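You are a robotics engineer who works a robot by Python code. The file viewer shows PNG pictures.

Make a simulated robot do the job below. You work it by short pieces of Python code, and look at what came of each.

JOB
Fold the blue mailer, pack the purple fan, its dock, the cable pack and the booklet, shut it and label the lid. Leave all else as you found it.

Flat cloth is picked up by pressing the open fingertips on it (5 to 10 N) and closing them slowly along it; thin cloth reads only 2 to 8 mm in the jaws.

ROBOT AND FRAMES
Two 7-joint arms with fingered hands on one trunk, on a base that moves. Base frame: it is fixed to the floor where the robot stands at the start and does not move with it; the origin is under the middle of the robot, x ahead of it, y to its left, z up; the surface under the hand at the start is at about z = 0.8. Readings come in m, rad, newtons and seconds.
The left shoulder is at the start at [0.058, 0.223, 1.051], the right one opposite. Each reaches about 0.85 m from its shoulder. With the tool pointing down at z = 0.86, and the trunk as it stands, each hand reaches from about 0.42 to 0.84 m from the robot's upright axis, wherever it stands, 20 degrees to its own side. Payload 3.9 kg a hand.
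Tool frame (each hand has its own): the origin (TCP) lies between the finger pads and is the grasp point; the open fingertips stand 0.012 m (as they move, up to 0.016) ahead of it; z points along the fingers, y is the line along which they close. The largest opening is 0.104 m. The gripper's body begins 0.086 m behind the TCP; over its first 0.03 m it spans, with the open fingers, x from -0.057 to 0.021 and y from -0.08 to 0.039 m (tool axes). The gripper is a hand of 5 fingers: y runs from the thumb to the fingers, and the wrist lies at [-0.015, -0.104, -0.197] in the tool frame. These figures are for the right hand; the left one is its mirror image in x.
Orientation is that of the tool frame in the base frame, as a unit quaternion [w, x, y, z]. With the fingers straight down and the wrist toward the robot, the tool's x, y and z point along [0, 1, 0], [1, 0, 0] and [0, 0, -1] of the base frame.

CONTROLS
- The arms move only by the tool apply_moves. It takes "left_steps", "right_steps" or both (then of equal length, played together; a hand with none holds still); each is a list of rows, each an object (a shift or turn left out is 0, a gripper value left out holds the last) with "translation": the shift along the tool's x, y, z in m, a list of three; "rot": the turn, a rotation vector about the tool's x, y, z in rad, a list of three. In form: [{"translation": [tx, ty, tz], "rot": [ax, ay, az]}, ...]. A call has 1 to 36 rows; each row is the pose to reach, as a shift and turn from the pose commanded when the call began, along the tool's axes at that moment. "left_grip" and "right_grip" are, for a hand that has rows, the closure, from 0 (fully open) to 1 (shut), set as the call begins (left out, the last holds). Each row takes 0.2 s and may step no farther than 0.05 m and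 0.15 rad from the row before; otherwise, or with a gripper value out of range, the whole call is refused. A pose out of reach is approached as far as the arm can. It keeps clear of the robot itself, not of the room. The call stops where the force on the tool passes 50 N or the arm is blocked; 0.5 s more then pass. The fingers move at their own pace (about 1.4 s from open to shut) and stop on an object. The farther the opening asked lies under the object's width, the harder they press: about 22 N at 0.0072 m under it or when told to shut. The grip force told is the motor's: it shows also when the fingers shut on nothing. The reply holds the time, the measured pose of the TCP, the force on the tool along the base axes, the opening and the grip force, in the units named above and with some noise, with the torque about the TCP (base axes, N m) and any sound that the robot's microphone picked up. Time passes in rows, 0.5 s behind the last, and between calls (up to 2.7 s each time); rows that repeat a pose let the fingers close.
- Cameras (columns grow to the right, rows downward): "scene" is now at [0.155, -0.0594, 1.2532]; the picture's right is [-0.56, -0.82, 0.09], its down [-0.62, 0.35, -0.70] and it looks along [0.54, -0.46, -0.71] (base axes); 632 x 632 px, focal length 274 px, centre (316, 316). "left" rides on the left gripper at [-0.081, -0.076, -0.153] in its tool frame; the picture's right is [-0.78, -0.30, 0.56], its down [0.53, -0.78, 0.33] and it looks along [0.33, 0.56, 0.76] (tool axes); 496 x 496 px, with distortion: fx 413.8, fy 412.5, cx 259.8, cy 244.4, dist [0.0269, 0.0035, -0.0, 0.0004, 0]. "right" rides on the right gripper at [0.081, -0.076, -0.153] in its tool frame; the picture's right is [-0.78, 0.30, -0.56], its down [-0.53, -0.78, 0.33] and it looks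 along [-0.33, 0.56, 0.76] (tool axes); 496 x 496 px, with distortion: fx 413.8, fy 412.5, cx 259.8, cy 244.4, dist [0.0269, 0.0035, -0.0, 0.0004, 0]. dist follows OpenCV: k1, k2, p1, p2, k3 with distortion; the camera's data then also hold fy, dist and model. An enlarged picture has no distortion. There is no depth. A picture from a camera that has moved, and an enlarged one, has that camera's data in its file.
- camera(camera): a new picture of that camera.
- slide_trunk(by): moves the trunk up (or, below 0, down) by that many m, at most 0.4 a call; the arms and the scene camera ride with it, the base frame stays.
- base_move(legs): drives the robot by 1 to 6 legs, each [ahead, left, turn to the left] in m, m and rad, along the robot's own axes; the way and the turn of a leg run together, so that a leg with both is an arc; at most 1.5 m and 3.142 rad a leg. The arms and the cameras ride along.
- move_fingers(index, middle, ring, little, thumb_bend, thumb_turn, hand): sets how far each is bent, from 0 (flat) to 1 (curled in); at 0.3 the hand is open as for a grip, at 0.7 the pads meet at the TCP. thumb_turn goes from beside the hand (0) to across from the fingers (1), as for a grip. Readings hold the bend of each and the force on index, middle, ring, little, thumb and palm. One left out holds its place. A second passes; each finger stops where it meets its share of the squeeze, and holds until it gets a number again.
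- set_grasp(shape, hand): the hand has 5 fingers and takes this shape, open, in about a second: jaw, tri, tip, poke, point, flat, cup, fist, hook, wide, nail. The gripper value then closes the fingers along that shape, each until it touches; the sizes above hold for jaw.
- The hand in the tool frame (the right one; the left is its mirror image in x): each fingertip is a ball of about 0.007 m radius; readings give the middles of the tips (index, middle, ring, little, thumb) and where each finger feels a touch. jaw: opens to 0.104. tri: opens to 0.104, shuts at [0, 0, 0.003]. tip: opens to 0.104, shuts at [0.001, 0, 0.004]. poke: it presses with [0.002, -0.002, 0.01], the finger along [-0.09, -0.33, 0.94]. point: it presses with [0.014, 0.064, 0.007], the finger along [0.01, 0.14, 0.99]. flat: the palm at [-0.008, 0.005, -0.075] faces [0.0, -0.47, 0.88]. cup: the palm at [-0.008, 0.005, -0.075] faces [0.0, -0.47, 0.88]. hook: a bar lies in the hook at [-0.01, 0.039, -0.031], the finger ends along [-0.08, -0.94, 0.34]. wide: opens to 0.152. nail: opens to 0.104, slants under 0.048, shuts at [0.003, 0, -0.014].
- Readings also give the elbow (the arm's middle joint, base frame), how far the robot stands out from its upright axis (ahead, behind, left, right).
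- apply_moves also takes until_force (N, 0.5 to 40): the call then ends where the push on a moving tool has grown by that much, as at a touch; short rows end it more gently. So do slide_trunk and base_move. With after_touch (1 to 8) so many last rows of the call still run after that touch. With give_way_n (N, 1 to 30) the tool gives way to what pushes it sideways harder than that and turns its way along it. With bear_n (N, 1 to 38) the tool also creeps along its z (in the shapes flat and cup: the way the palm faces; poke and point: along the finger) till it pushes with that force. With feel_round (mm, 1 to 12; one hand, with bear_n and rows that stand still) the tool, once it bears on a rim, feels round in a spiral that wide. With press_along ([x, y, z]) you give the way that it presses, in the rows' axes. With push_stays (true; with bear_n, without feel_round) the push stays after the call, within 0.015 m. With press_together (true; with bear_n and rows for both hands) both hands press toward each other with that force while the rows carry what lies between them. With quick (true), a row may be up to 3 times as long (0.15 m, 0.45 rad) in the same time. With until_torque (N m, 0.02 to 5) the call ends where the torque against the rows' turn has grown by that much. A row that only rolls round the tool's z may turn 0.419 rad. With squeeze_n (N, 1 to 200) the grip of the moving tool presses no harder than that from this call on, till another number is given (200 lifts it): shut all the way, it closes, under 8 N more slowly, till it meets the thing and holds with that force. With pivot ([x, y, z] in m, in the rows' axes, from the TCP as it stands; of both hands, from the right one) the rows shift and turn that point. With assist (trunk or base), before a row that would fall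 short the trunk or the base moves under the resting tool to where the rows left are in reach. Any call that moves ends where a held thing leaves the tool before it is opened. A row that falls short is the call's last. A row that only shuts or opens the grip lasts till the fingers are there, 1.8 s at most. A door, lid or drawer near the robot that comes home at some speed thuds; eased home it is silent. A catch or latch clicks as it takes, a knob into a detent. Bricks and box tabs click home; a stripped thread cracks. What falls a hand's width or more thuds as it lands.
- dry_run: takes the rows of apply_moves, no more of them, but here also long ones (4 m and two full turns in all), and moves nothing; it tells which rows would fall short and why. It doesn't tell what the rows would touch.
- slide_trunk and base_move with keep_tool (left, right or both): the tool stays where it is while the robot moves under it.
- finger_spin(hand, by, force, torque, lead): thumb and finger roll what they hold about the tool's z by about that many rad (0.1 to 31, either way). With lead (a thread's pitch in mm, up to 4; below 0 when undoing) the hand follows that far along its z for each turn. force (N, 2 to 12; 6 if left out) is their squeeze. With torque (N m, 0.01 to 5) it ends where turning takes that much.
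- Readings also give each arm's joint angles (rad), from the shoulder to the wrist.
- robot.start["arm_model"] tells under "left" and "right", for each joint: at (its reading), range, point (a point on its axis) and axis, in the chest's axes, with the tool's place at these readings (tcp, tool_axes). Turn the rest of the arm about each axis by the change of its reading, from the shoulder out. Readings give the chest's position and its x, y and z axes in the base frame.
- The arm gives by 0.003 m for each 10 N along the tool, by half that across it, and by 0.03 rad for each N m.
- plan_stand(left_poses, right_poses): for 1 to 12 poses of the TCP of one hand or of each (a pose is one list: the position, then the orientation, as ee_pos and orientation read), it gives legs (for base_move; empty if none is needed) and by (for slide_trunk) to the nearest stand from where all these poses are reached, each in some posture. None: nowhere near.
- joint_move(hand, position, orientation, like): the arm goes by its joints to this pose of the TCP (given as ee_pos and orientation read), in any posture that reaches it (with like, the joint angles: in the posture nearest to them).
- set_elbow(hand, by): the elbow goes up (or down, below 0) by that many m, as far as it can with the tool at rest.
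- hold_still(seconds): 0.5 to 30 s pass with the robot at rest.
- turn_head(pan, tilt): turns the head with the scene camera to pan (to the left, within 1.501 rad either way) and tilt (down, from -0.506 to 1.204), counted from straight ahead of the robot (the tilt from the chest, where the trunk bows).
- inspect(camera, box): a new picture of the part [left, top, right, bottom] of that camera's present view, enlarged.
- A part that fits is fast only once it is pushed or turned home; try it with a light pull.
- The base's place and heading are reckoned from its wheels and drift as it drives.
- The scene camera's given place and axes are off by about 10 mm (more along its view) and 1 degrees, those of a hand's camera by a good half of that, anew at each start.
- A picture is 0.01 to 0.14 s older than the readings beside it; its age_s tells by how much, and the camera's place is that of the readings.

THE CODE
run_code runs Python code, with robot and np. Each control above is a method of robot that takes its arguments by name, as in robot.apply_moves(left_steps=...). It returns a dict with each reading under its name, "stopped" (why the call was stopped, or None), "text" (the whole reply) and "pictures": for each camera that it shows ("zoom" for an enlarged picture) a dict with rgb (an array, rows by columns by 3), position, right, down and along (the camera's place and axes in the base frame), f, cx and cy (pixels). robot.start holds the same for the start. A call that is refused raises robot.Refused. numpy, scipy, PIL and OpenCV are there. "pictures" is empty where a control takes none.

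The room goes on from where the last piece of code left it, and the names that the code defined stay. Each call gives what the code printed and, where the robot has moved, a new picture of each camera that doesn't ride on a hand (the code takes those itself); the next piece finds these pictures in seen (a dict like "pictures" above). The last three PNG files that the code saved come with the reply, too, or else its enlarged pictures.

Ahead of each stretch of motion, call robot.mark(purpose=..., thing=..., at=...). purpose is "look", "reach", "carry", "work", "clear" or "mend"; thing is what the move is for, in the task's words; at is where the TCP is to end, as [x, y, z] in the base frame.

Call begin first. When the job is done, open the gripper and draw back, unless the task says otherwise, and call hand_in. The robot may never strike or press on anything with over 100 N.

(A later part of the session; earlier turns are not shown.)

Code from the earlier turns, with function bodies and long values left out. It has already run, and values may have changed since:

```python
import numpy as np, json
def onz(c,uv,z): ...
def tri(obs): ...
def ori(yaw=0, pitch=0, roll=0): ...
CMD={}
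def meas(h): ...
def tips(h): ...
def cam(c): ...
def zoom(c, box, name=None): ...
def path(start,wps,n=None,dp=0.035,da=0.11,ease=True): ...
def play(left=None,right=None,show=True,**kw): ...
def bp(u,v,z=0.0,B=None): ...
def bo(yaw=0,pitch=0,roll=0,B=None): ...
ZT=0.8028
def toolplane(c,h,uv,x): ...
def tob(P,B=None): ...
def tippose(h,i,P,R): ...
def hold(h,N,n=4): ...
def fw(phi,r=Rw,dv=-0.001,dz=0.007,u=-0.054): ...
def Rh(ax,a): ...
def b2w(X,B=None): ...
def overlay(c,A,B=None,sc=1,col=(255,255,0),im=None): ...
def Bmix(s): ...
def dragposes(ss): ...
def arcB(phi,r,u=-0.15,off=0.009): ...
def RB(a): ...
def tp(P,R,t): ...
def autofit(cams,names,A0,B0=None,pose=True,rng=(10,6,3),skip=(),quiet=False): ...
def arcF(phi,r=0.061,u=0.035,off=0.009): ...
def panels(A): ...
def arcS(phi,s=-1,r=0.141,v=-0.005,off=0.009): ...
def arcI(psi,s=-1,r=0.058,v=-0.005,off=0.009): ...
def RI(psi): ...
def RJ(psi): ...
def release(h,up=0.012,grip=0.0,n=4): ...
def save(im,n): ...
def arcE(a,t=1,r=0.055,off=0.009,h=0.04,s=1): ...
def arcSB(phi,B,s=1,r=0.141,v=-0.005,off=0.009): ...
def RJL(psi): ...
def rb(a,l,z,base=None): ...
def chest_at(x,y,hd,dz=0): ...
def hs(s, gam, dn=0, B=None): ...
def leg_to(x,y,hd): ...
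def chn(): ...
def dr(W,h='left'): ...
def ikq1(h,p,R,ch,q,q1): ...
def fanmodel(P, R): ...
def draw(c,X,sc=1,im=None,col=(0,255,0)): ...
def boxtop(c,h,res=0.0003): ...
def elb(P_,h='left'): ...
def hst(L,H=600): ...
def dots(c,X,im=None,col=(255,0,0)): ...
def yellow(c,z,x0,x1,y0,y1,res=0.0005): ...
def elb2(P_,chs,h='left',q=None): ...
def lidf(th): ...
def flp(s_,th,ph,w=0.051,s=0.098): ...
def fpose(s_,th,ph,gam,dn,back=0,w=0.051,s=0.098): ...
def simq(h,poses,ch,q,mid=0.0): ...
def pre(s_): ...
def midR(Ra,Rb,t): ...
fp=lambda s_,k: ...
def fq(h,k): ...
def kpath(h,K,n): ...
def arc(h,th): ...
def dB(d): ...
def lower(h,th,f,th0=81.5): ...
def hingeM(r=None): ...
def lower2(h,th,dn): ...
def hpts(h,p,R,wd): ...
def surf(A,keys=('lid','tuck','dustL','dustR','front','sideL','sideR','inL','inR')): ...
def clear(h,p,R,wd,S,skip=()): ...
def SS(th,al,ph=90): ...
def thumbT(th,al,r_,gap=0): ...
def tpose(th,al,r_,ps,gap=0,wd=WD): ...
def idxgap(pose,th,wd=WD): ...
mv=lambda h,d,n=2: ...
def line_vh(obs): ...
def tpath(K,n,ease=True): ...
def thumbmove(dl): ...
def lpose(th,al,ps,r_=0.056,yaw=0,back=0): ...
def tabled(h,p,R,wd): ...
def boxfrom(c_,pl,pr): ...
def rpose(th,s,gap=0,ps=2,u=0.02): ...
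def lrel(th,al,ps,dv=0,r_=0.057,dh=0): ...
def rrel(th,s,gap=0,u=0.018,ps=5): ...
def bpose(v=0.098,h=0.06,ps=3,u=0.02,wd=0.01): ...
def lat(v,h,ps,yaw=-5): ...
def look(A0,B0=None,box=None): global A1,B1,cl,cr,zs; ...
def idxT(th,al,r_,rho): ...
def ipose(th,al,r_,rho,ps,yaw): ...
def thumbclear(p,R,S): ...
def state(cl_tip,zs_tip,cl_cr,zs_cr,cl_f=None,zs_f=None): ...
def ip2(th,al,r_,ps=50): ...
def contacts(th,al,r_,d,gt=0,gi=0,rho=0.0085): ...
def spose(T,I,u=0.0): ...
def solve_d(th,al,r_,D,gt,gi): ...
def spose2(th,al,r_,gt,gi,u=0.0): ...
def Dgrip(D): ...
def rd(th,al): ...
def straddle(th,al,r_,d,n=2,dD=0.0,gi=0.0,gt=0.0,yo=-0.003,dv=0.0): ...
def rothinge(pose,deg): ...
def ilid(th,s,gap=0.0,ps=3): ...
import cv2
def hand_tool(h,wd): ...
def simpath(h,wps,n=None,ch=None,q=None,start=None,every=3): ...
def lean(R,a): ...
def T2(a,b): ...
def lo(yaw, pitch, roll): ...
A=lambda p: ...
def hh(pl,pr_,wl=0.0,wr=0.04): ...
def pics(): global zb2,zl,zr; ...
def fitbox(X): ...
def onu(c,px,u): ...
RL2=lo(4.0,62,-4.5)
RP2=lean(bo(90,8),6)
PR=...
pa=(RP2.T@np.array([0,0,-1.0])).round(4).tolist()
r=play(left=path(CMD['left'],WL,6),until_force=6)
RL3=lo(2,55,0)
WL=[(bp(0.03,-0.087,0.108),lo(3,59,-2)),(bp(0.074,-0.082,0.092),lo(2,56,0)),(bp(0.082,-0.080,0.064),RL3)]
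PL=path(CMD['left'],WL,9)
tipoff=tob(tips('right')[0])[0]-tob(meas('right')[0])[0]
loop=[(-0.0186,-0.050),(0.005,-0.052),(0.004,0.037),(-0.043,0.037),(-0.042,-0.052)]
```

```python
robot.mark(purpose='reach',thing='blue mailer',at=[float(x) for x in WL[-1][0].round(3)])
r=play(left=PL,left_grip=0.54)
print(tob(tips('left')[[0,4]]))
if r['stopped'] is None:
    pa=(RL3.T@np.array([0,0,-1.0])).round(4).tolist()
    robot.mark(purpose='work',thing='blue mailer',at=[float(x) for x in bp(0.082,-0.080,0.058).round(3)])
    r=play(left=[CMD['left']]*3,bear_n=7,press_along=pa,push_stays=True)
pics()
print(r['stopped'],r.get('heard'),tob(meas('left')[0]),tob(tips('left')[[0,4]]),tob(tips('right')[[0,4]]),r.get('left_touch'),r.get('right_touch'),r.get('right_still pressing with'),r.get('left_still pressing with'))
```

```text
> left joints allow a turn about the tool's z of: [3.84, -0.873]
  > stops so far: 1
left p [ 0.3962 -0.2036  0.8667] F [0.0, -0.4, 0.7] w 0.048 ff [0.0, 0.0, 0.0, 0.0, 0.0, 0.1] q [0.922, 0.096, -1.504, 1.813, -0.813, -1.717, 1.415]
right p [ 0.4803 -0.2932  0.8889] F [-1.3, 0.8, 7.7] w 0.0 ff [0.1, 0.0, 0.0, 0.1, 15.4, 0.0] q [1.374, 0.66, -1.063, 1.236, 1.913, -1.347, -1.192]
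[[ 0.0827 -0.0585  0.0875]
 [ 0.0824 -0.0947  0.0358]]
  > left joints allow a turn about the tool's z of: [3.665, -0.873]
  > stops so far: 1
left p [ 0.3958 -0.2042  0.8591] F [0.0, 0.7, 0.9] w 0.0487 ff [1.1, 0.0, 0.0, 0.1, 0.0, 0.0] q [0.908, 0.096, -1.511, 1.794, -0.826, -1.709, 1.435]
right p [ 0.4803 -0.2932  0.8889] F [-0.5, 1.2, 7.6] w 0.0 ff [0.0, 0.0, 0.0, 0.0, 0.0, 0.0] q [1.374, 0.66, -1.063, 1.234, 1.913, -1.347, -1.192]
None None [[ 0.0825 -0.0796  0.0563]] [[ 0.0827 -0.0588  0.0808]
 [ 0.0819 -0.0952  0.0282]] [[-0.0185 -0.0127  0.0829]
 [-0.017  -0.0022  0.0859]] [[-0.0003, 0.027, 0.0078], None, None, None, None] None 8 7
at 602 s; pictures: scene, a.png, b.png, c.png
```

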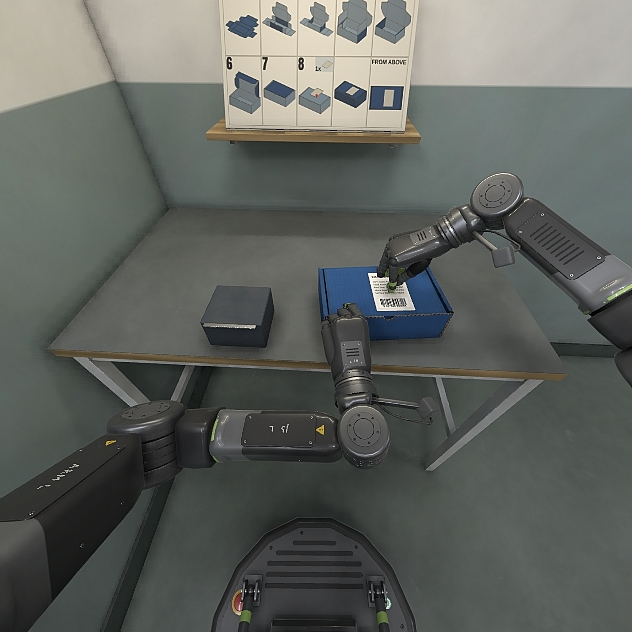

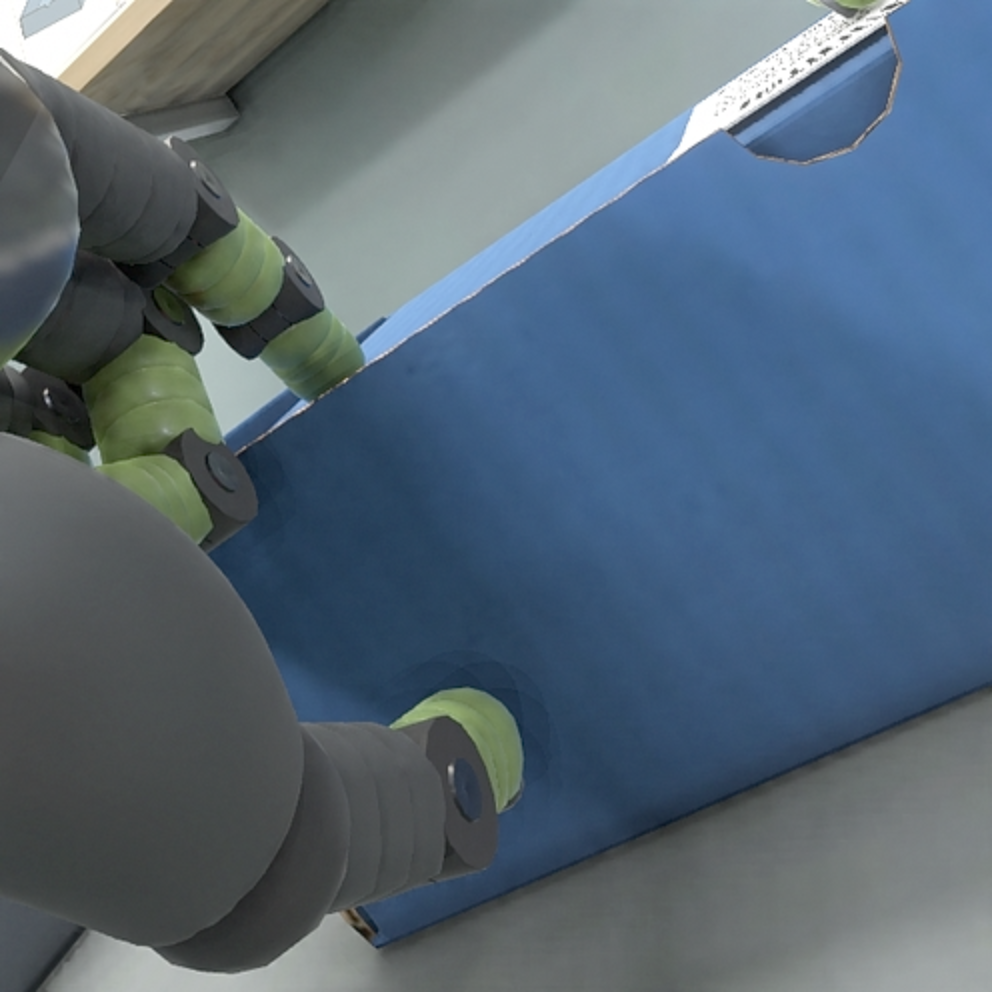

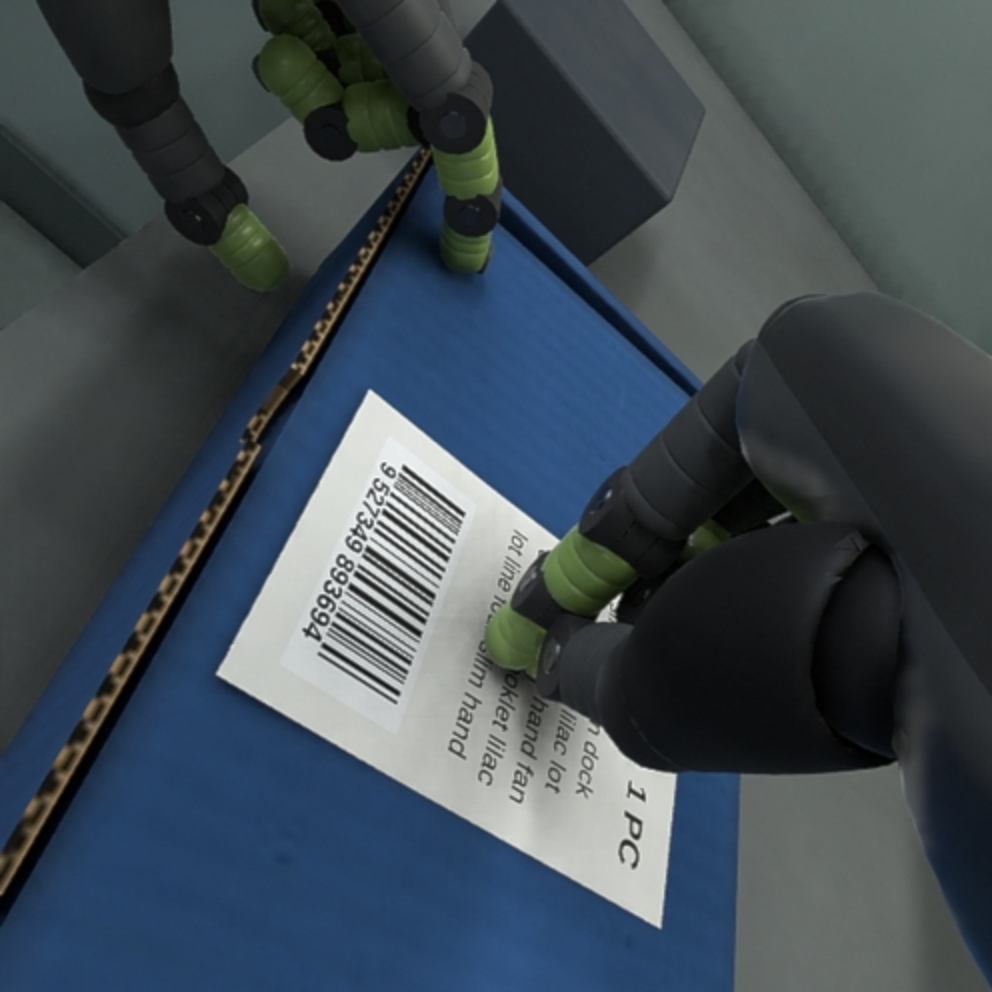

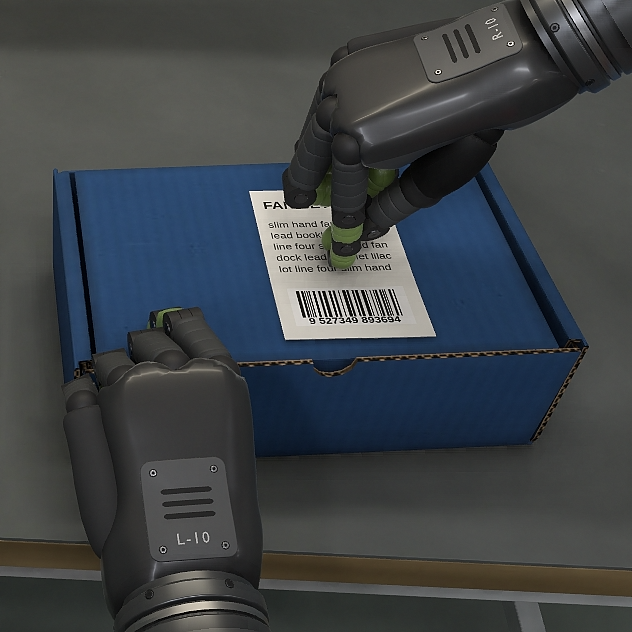

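```python
def stroke(pts,n,N=6):
    p0,R0=CMD['right']; t0=tob(tips('right')[0])[0]
    b0=tob(p0)[0]
    Q=np.array([t0[:2]]+list(pts)); seg=np.r_[0,np.cumsum(np.linalg.norm(np.diff(Q,axis=0),axis=1))]
    s=np.linspace(0,1,n+1)[1:]; s=0.6*s+0.4*(3*s**2-2*s**3)
    U=np.c_[np.interp(s*seg[-1],seg,Q[:,0]),np.interp(s*seg[-1],seg,Q[:,1])]
    P=[(bp(b0[0]+u-t0[0],b0[1]+v-t0[1],b0[2]),R0) for u,v in U]
    robot.mark(purpose='work',thing='label',at=[float(x) for x in P[-1][0].round(3)])
    pa=(R0.T@np.array([0,0,-1.0])).round(4).tolist()
    return play(right=P,bear_n=N,press_along=pa,push_stays=True)
r=stroke([(-0.0185,-0.044),(-0.014,-0.052),(0.002,-0.053),(0.006,-0.044),(0.005,0.0)],14)
pics()
print(r['stopped'],r.get('heard'),tob(tips('left')[[0,4]]),tob(tips('right')[[0,4]]),tob(meas('right')[0]),tob(CMD['right'][0]),r.get('right_touch'),r.get('right_still pressing with'),r.get('left_still pressing with'))
```

```text
> right joints allow a turn about the tool's z of: [4.014, -1.222]
  > stops so far: 1
left p [ 0.3954 -0.2045  0.8578] F [1.3, 0.8, 8.8] w 0.0488 ff [8.1, 0.1, 0.0, 0.0, 0.1, 0.0] q [0.901, 0.098, -1.513, 1.785, -0.841, -1.702, 1.445]
right p [ 0.4883 -0.2682  0.8892] F [-3.6, -0.3, 8.3] w 0.0 ff [0.0, 0.0, 0.0, 0.0, 0.0, 0.1] q [1.381, 0.583, -1.049, 1.18, 1.874, -1.351, -1.176]
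None None [[ 0.0825 -0.0595  0.0798]
 [ 0.0816 -0.0953  0.0267]] [[ 0.0049 -0.0009  0.0833]
 [ 0.0054  0.0088  0.0863]] [[0.005  0.0019 0.0864]] [[0.005  0.0019 0.0864]] None 6 7
at 605 s; pictures: scene, a.png, b.png, c.png
```

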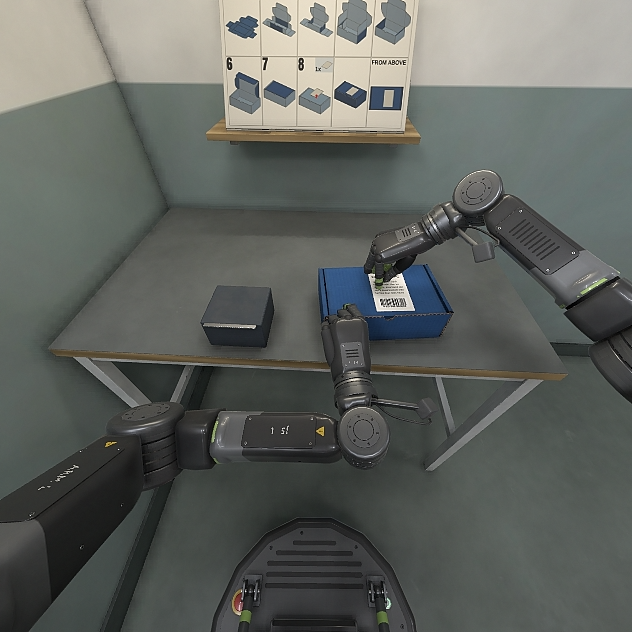

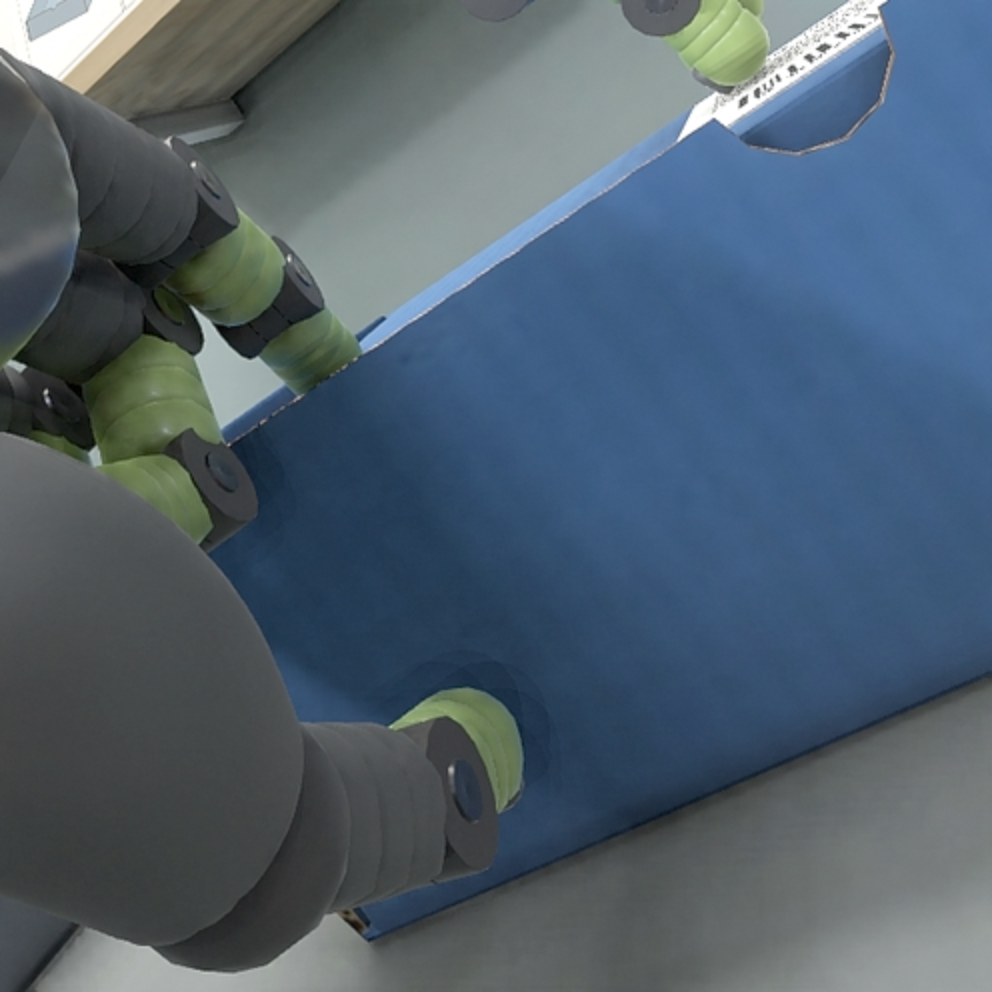

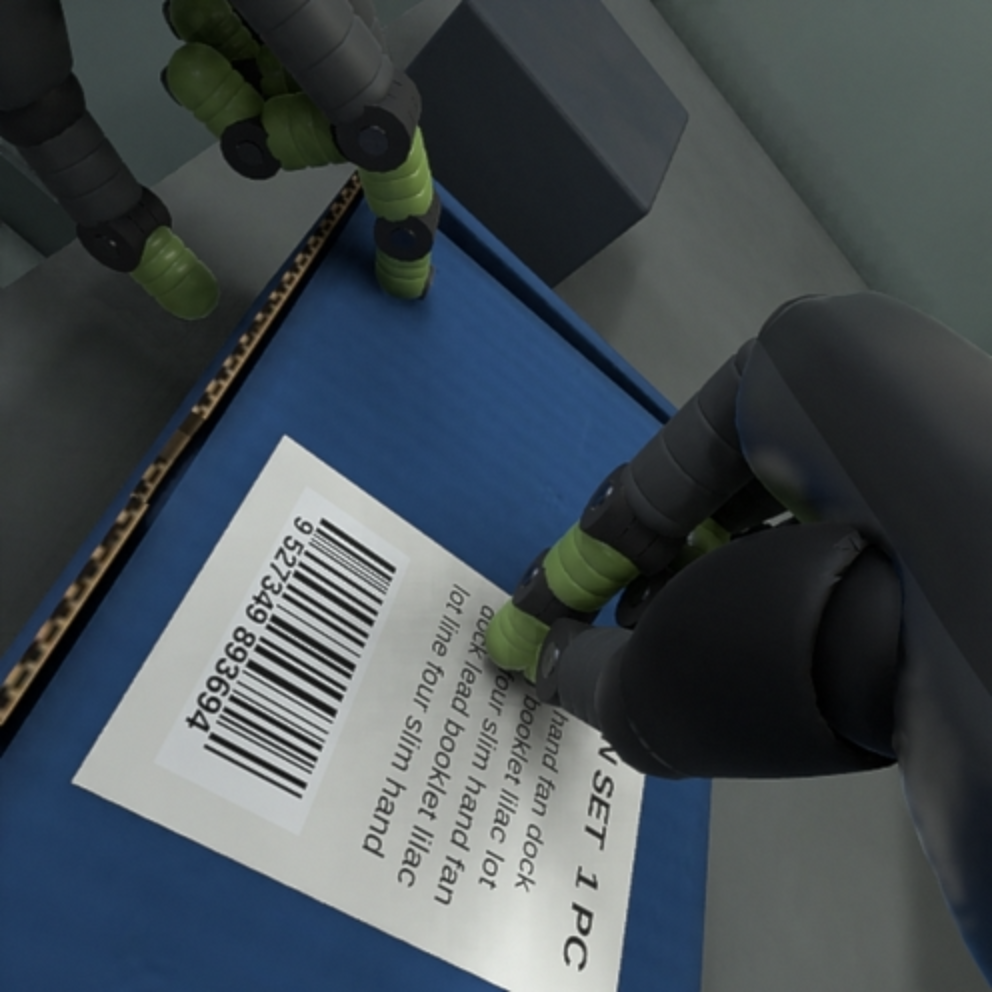

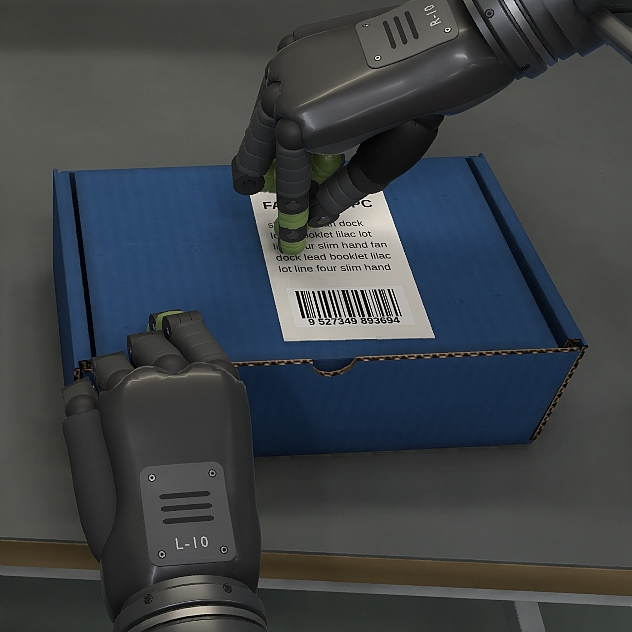

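```python
r=stroke([(0.005,0.030),(-0.001,0.038),(-0.036,0.037),(-0.043,0.029),(-0.041,-0.054)],20)
pics()
print(r['stopped'],r.get('heard'),tob(tips('left')[[0,4]]),tob(tips('right')[[0,4]]),tob(meas('right')[0]),tob(CMD['right'][0]),r.get('right_touch'),r.get('right_still pressing with'),r.get('left_still pressing with'))
```

```text
> right joints allow a turn about the tool's z of: [3.665, -2.094]
  > stops so far: 1
left p [ 0.3978 -0.2048  0.8588] F [1.1, -0.6, 6.8] w 0.048 ff [6.2, 0.0, 0.0, 0.1, 0.0, 0.0] q [0.902, 0.099, -1.51, 1.794, -0.838, -1.703, 1.438]
right p [ 0.4449 -0.322   0.8888] F [1.9, 0.4, 5.8] w 0.0 ff [0.0, 0.0, 0.0, 0.1, 0.1, 0.0] q [1.267, 0.78, -0.955, 1.428, 1.885, -1.365, -1.136]
None None [[ 0.0828 -0.0569  0.0798]
 [ 0.081  -0.0932  0.0278]] [[-0.0415 -0.0521  0.0828]
 [-0.0423 -0.041   0.0846]] [[-0.0415 -0.0493  0.086 ]] [[-0.0415 -0.0493  0.086 ]] None 6 7
at 610 s; pictures: scene, a.png, b.png, c.png
```

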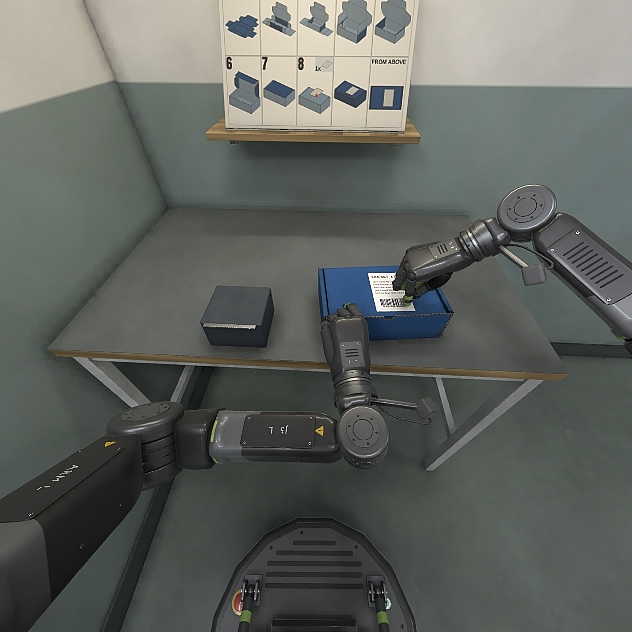

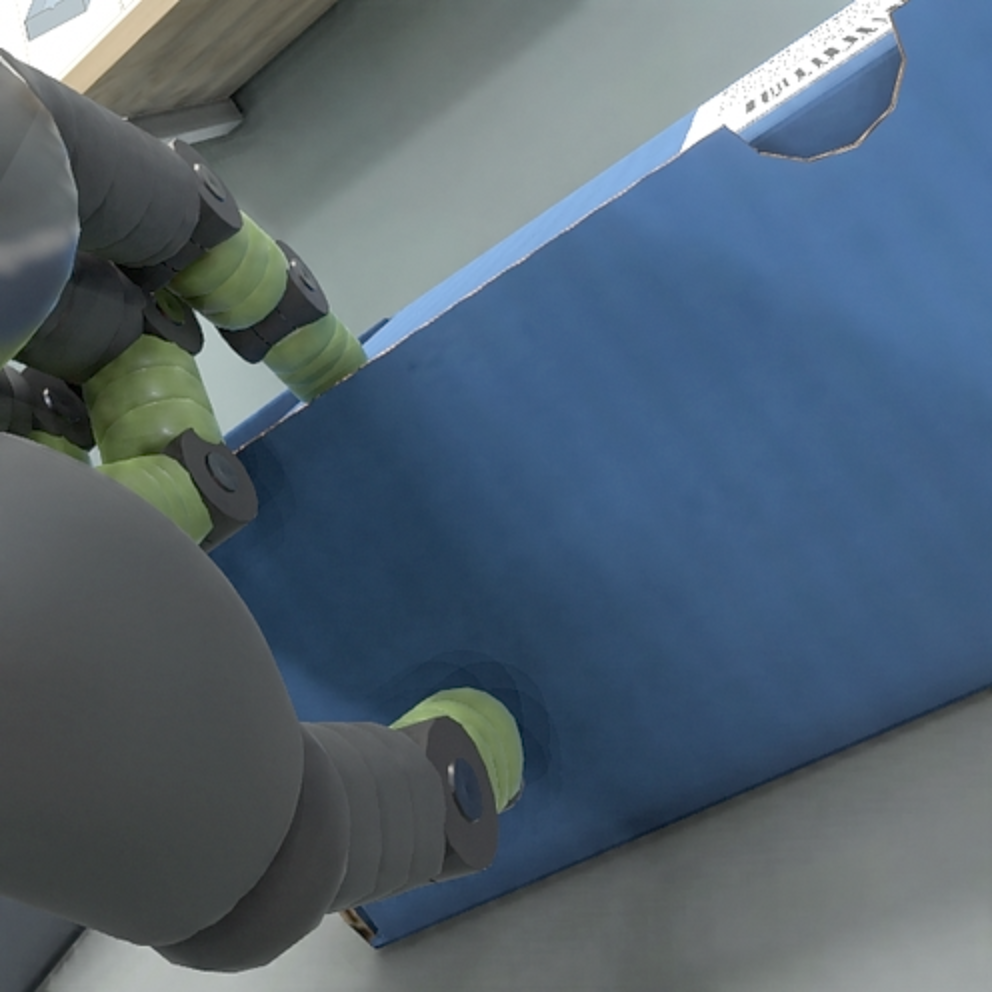

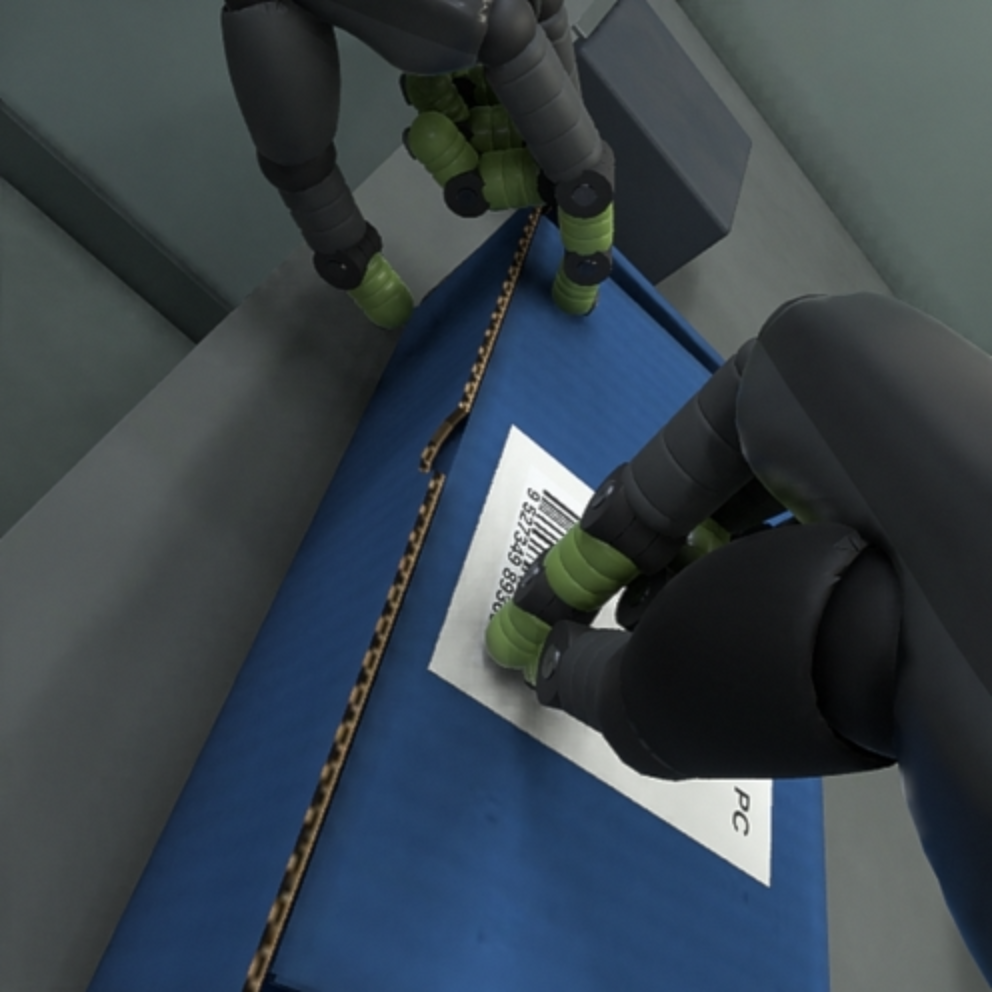

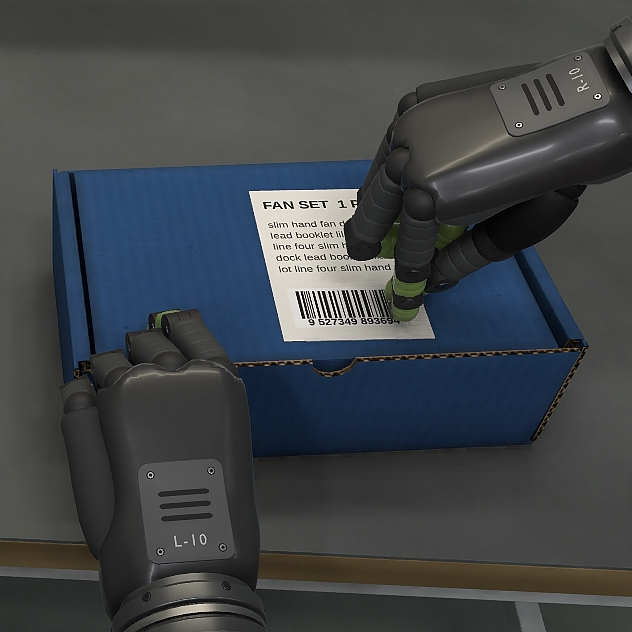

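```python
pl,Rl=CMD['left']; pr,Rr=CMD['right']
L1=(pl+np.array([-0.004,0,0.04]),Rl); R1=(pr+np.array([0,0,0.04]),Rr)
L2=(np.array([0.335,-0.11,0.995]),ori(0,64)); R2=(np.array([0.40,-0.42,1.02]),lean(bo(70,8),6))
simpath('left',[L1,L2]); simpath('right',[R1,R2])
print(dr([L1,L2],'left'),dr([R1,R2],'right'))
```

```text
0 [ 0.394 -0.204  0.886] [ 0.93  0.09 -1.48  1.85 -0.8  -1.73  1.37  0.15  0.07  0.87  0.17 -0.23  0.91  0.    0.  ]
3 [ 0.366 -0.167  0.965] [ 1.02  0.25 -1.45  2.17 -0.77 -1.72  1.25  0.16  0.12  0.89  0.14 -0.17  0.97  0.    0.  ]
5 [ 0.335 -0.11   0.995] [ 1.03  0.49 -1.44  2.43 -0.77 -1.66  1.26  0.14  0.2   0.91  0.11 -0.1   0.99  0.    0.  ]
0 [ 0.445 -0.322  0.915] [ 1.31  0.78 -0.94  1.42  1.9  -1.4  -1.11  0.21 -0.6   1.01  0.46 -0.45  1.1   0.    0.  ]
3 [ 0.427 -0.36   0.992] [ 1.4   0.93 -0.89  1.58  1.91 -1.4  -0.82  0.18 -0.64  1.05  0.41 -0.49  1.17  0.    0.  ]
5 [ 0.4  -0.42  1.02] [ 1.4   1.12 -0.83  1.68  1.96 -1.41 -0.73  0.14 -0.68  1.06  0.37 -0.55  1.2   0.    0.  ]
every row is in reach every row is in reach
at 610 s; pictures: scene
```

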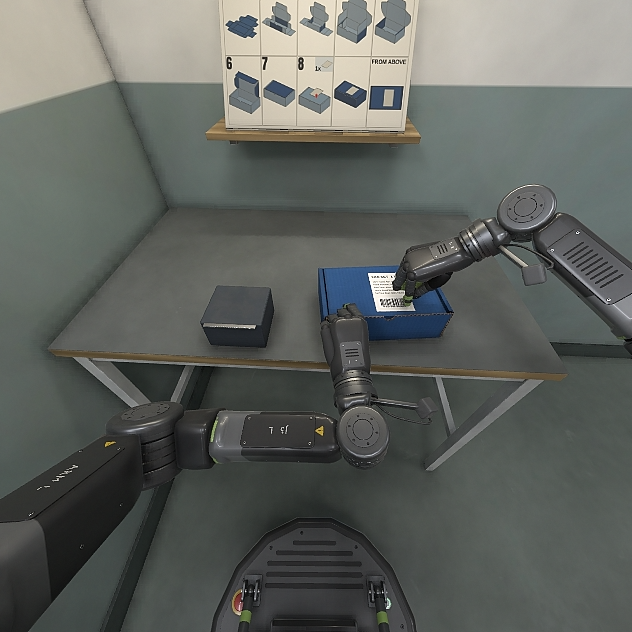

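```python
L2=(np.array([0.342,-0.09,1.0]),ori(-4,66))
print(dr([L1,L2],'left'))
robot.mark(purpose='clear',thing='blue mailer',at=[0.40,-0.42,1.02])
r=play(left=path(CMD['left'],[L1],3,ease=False),right=path(CMD['right'],[R1],3,ease=False))
if r['stopped'] is None:
    r=play(left=path(CMD['left'],[L2],8),right=path(CMD['right'],[R2],8),left_grip=0.0,right_grip=0.0)
zb2=zoom('scene',[305,225,465,385]); zr=zoom('right',[0,0,496,496]); l=cam('left')
save(cv2.resize(zb2['rgb'],None,fx=1.6,fy=1.6),'a.png'); save(hst([l['rgb'],zr['rgb']],800),'b.png')
print(r['stopped'],r.get('heard'))
```

```text
every row is in reach
  > left joints allow a turn about the tool's z of: [4.014, -0.873]
  > right joints allow a turn about the tool's z of: [3.84, -2.094]
  > stops so far: 1
left p [ 0.3942 -0.2054  0.8949] F [-0.2, -0.6, -0.2] w 0.0471 ff [0.1, 0.0, 0.1, 0.0, 0.0, 0.0] q [0.946, 0.089, -1.47, 1.876, -0.791, -1.747, 1.344]
right p [ 0.4449 -0.3249  0.9254] F [-0.6, -1.1, -0.1] w 0.0 ff [0.0, 0.0, 0.0, 0.1, 0.0, 0.0] q [1.33, 0.778, -0.934, 1.429, 1.902, -1.426, -1.08]
  > left joints allow a turn about the tool's z of: [2.443, -1.571]
  > right joints allow a turn about the tool's z of: [3.84, -2.269]
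  > stops so far: 1
left p [ 0.3429 -0.0907  0.9951] F [-0.1, 0.1, -0.8] w 0.093 ff [0.0, 0.1, 0.0, 0.0, 0.1, 0.0] q [1.054, 0.656, -1.447, 2.452, -0.747, -1.501, 1.382]
right p [ 0.4004 -0.4177  1.018 ] F [-0.1, 0.3, 0.8] w 0.0973 ff [0.0, 0.1, 0.0, 0.0, 0.0, 0.1] q [1.395, 1.108, -0.819, 1.679, 1.95, -1.426, -0.726]
None None
at 614 s; pictures: scene, a.png, b.png
```

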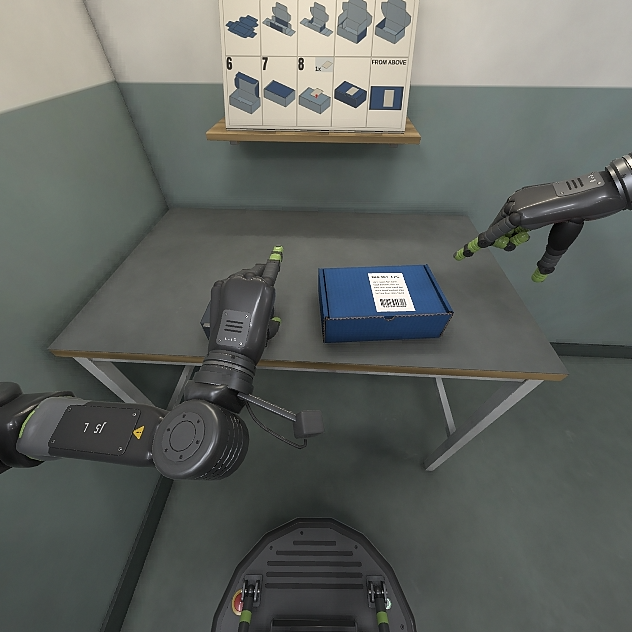

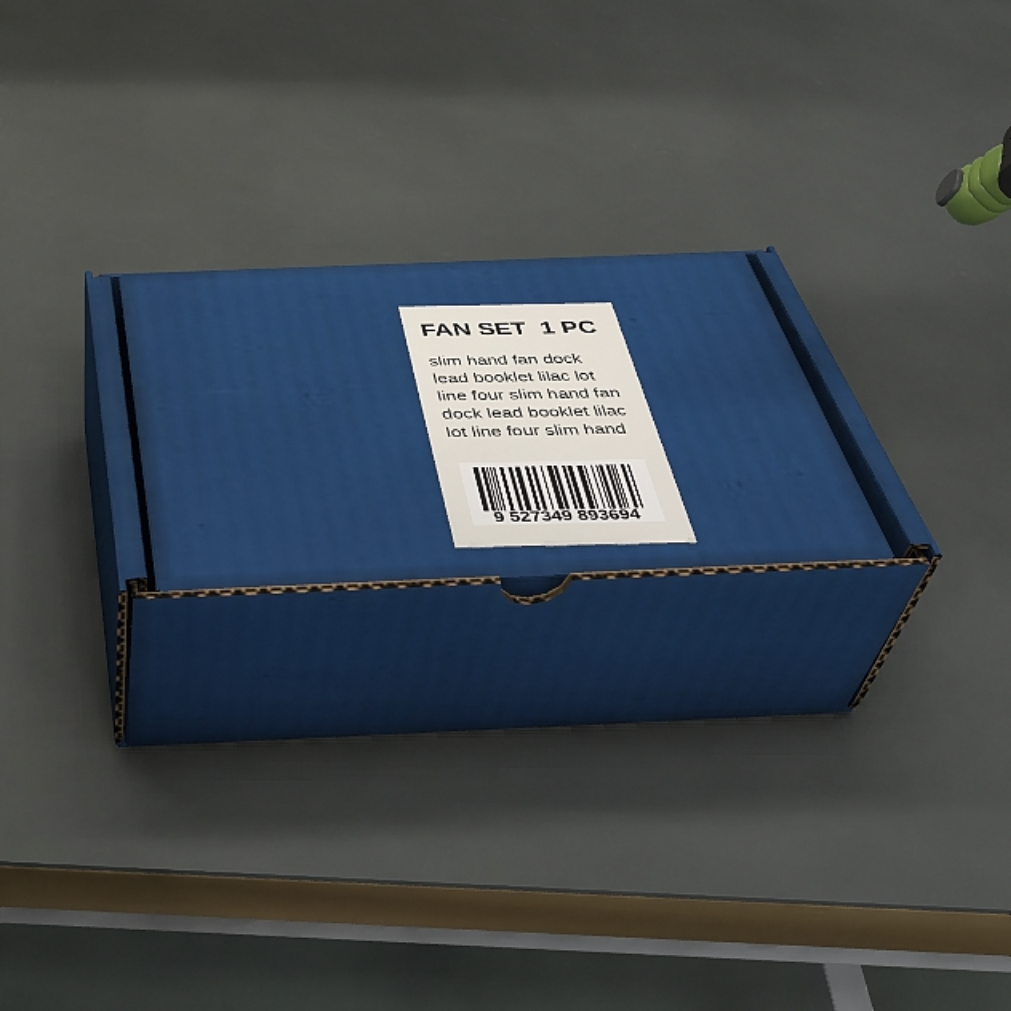

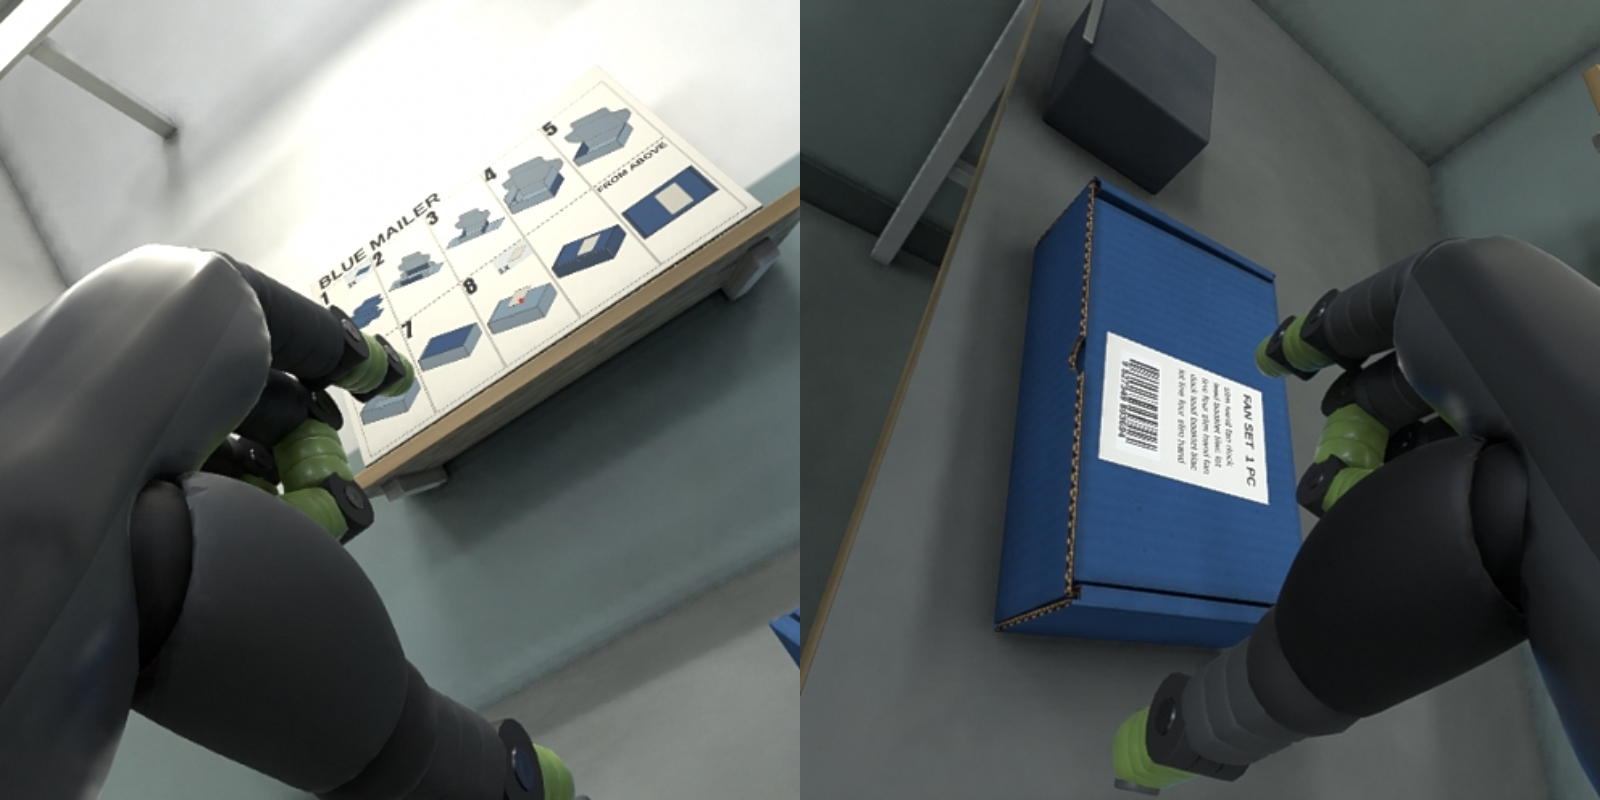

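```python
k=1.6
bc=[(88,273),(773,248),(941,556),(120,592)]; lc=[(398,307),(611,302),(696,543),(454,548)]
Bx=tob(np.array([onz(zb2,A(c)/k,ZT+0.077) for c in bc])); Lx=tob(np.array([onz(zb2,A(c)/k,ZT+0.076) for c in lc]))
print(Bx.round(4),Lx.round(4)); print('label centre - box centre',(Lx.mean(0)-Bx.mean(0)).round(4))
d=(Lx[0]-Lx[3])+(Lx[1]-Lx[2]); e=(Bx[0]-Bx[3])+(Bx[1]-Bx[2]); print('angle',np.degrees(np.arctan2(d[0],d[1])-np.arctan2(e[0],e[1])))
for c,px in zip(lc,[(1259,388),(1268,504),(1099,459),(1108,331)]):
    Xk,err=tri([(zb2,A(c)/k),(zr,A((px[0]-800,px[1]))*496/800)]); print(tob(Xk).round(4),np.round(err,4))
s0=robot.start['pictures']['scene']['rgb']
z5=zoom('right',[110,90,340,410])
save(hst([s0,cam('scene')['rgb']],700),'a.png'); save(cv2.resize(z5['rgb'],None,fx=2,fy=2),'b.png')
```

```text
[[ 0.1262  0.0752  0.077 ]
 [-0.1262  0.0758  0.077 ]
 [-0.127  -0.0789  0.077 ]
 [ 0.1263 -0.0796  0.077 ]] [[ 0.0173  0.0509  0.076 ]
 [-0.059   0.0495  0.076 ]
 [-0.0539 -0.0684  0.076 ]
 [ 0.0216 -0.0663  0.076 ]]
label centre - box centre [-0.0183 -0.0067 -0.001 ]
angle -2.375124949881996
[[0.0194 0.0453 0.0823]] [0.0013 0.0013]
[[-0.0571  0.0469  0.0801]] [0.0015 0.0015]
[[-0.0545 -0.0656  0.0753]] [0.0017 0.0017]
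[[ 0.0217 -0.0644  0.0764]] [0.0017 0.0017]
at 616 s; pictures: a.png, b.png
```

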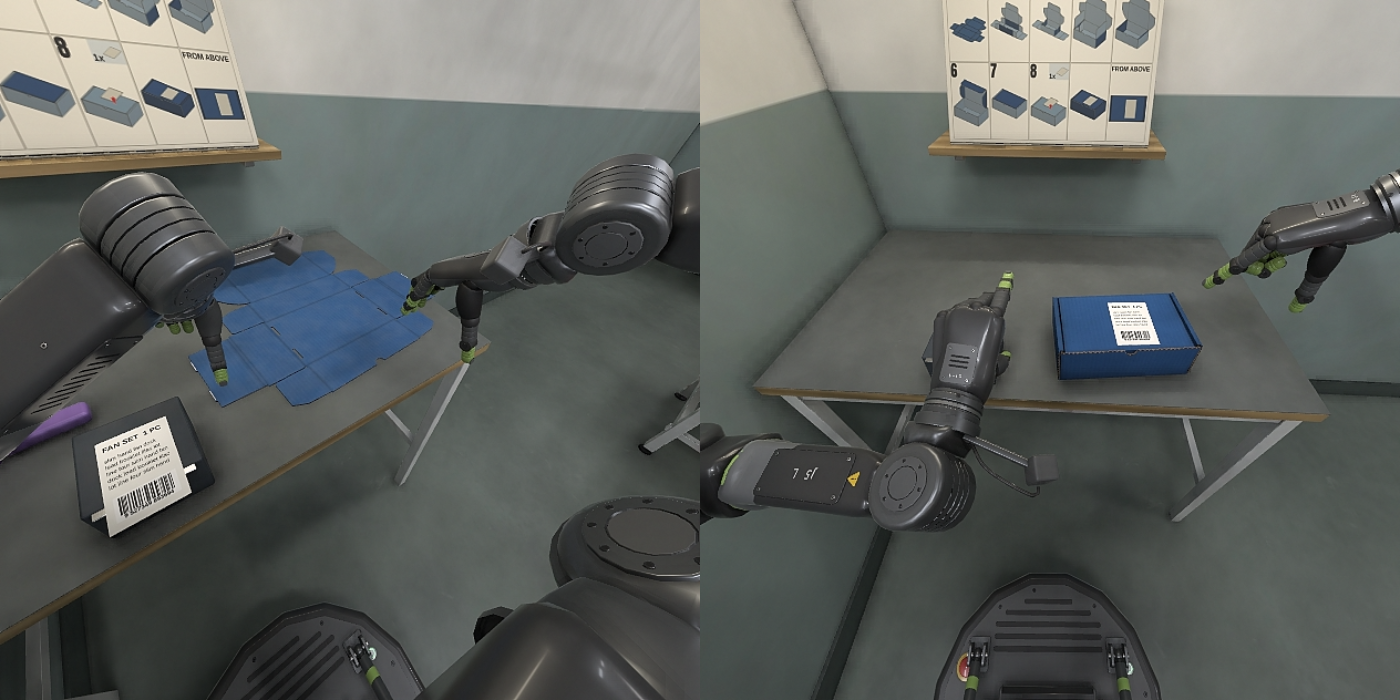

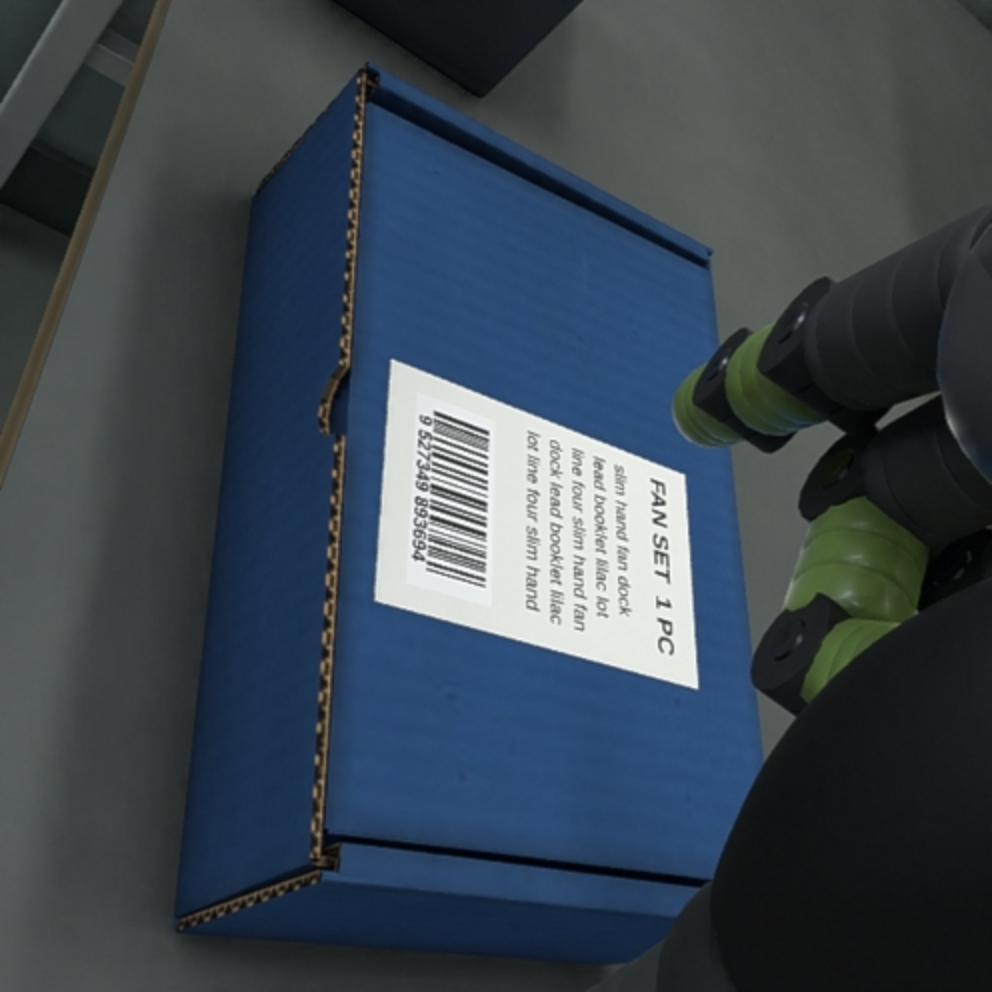

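Request:
hand_in()

```text
Handed in.
```

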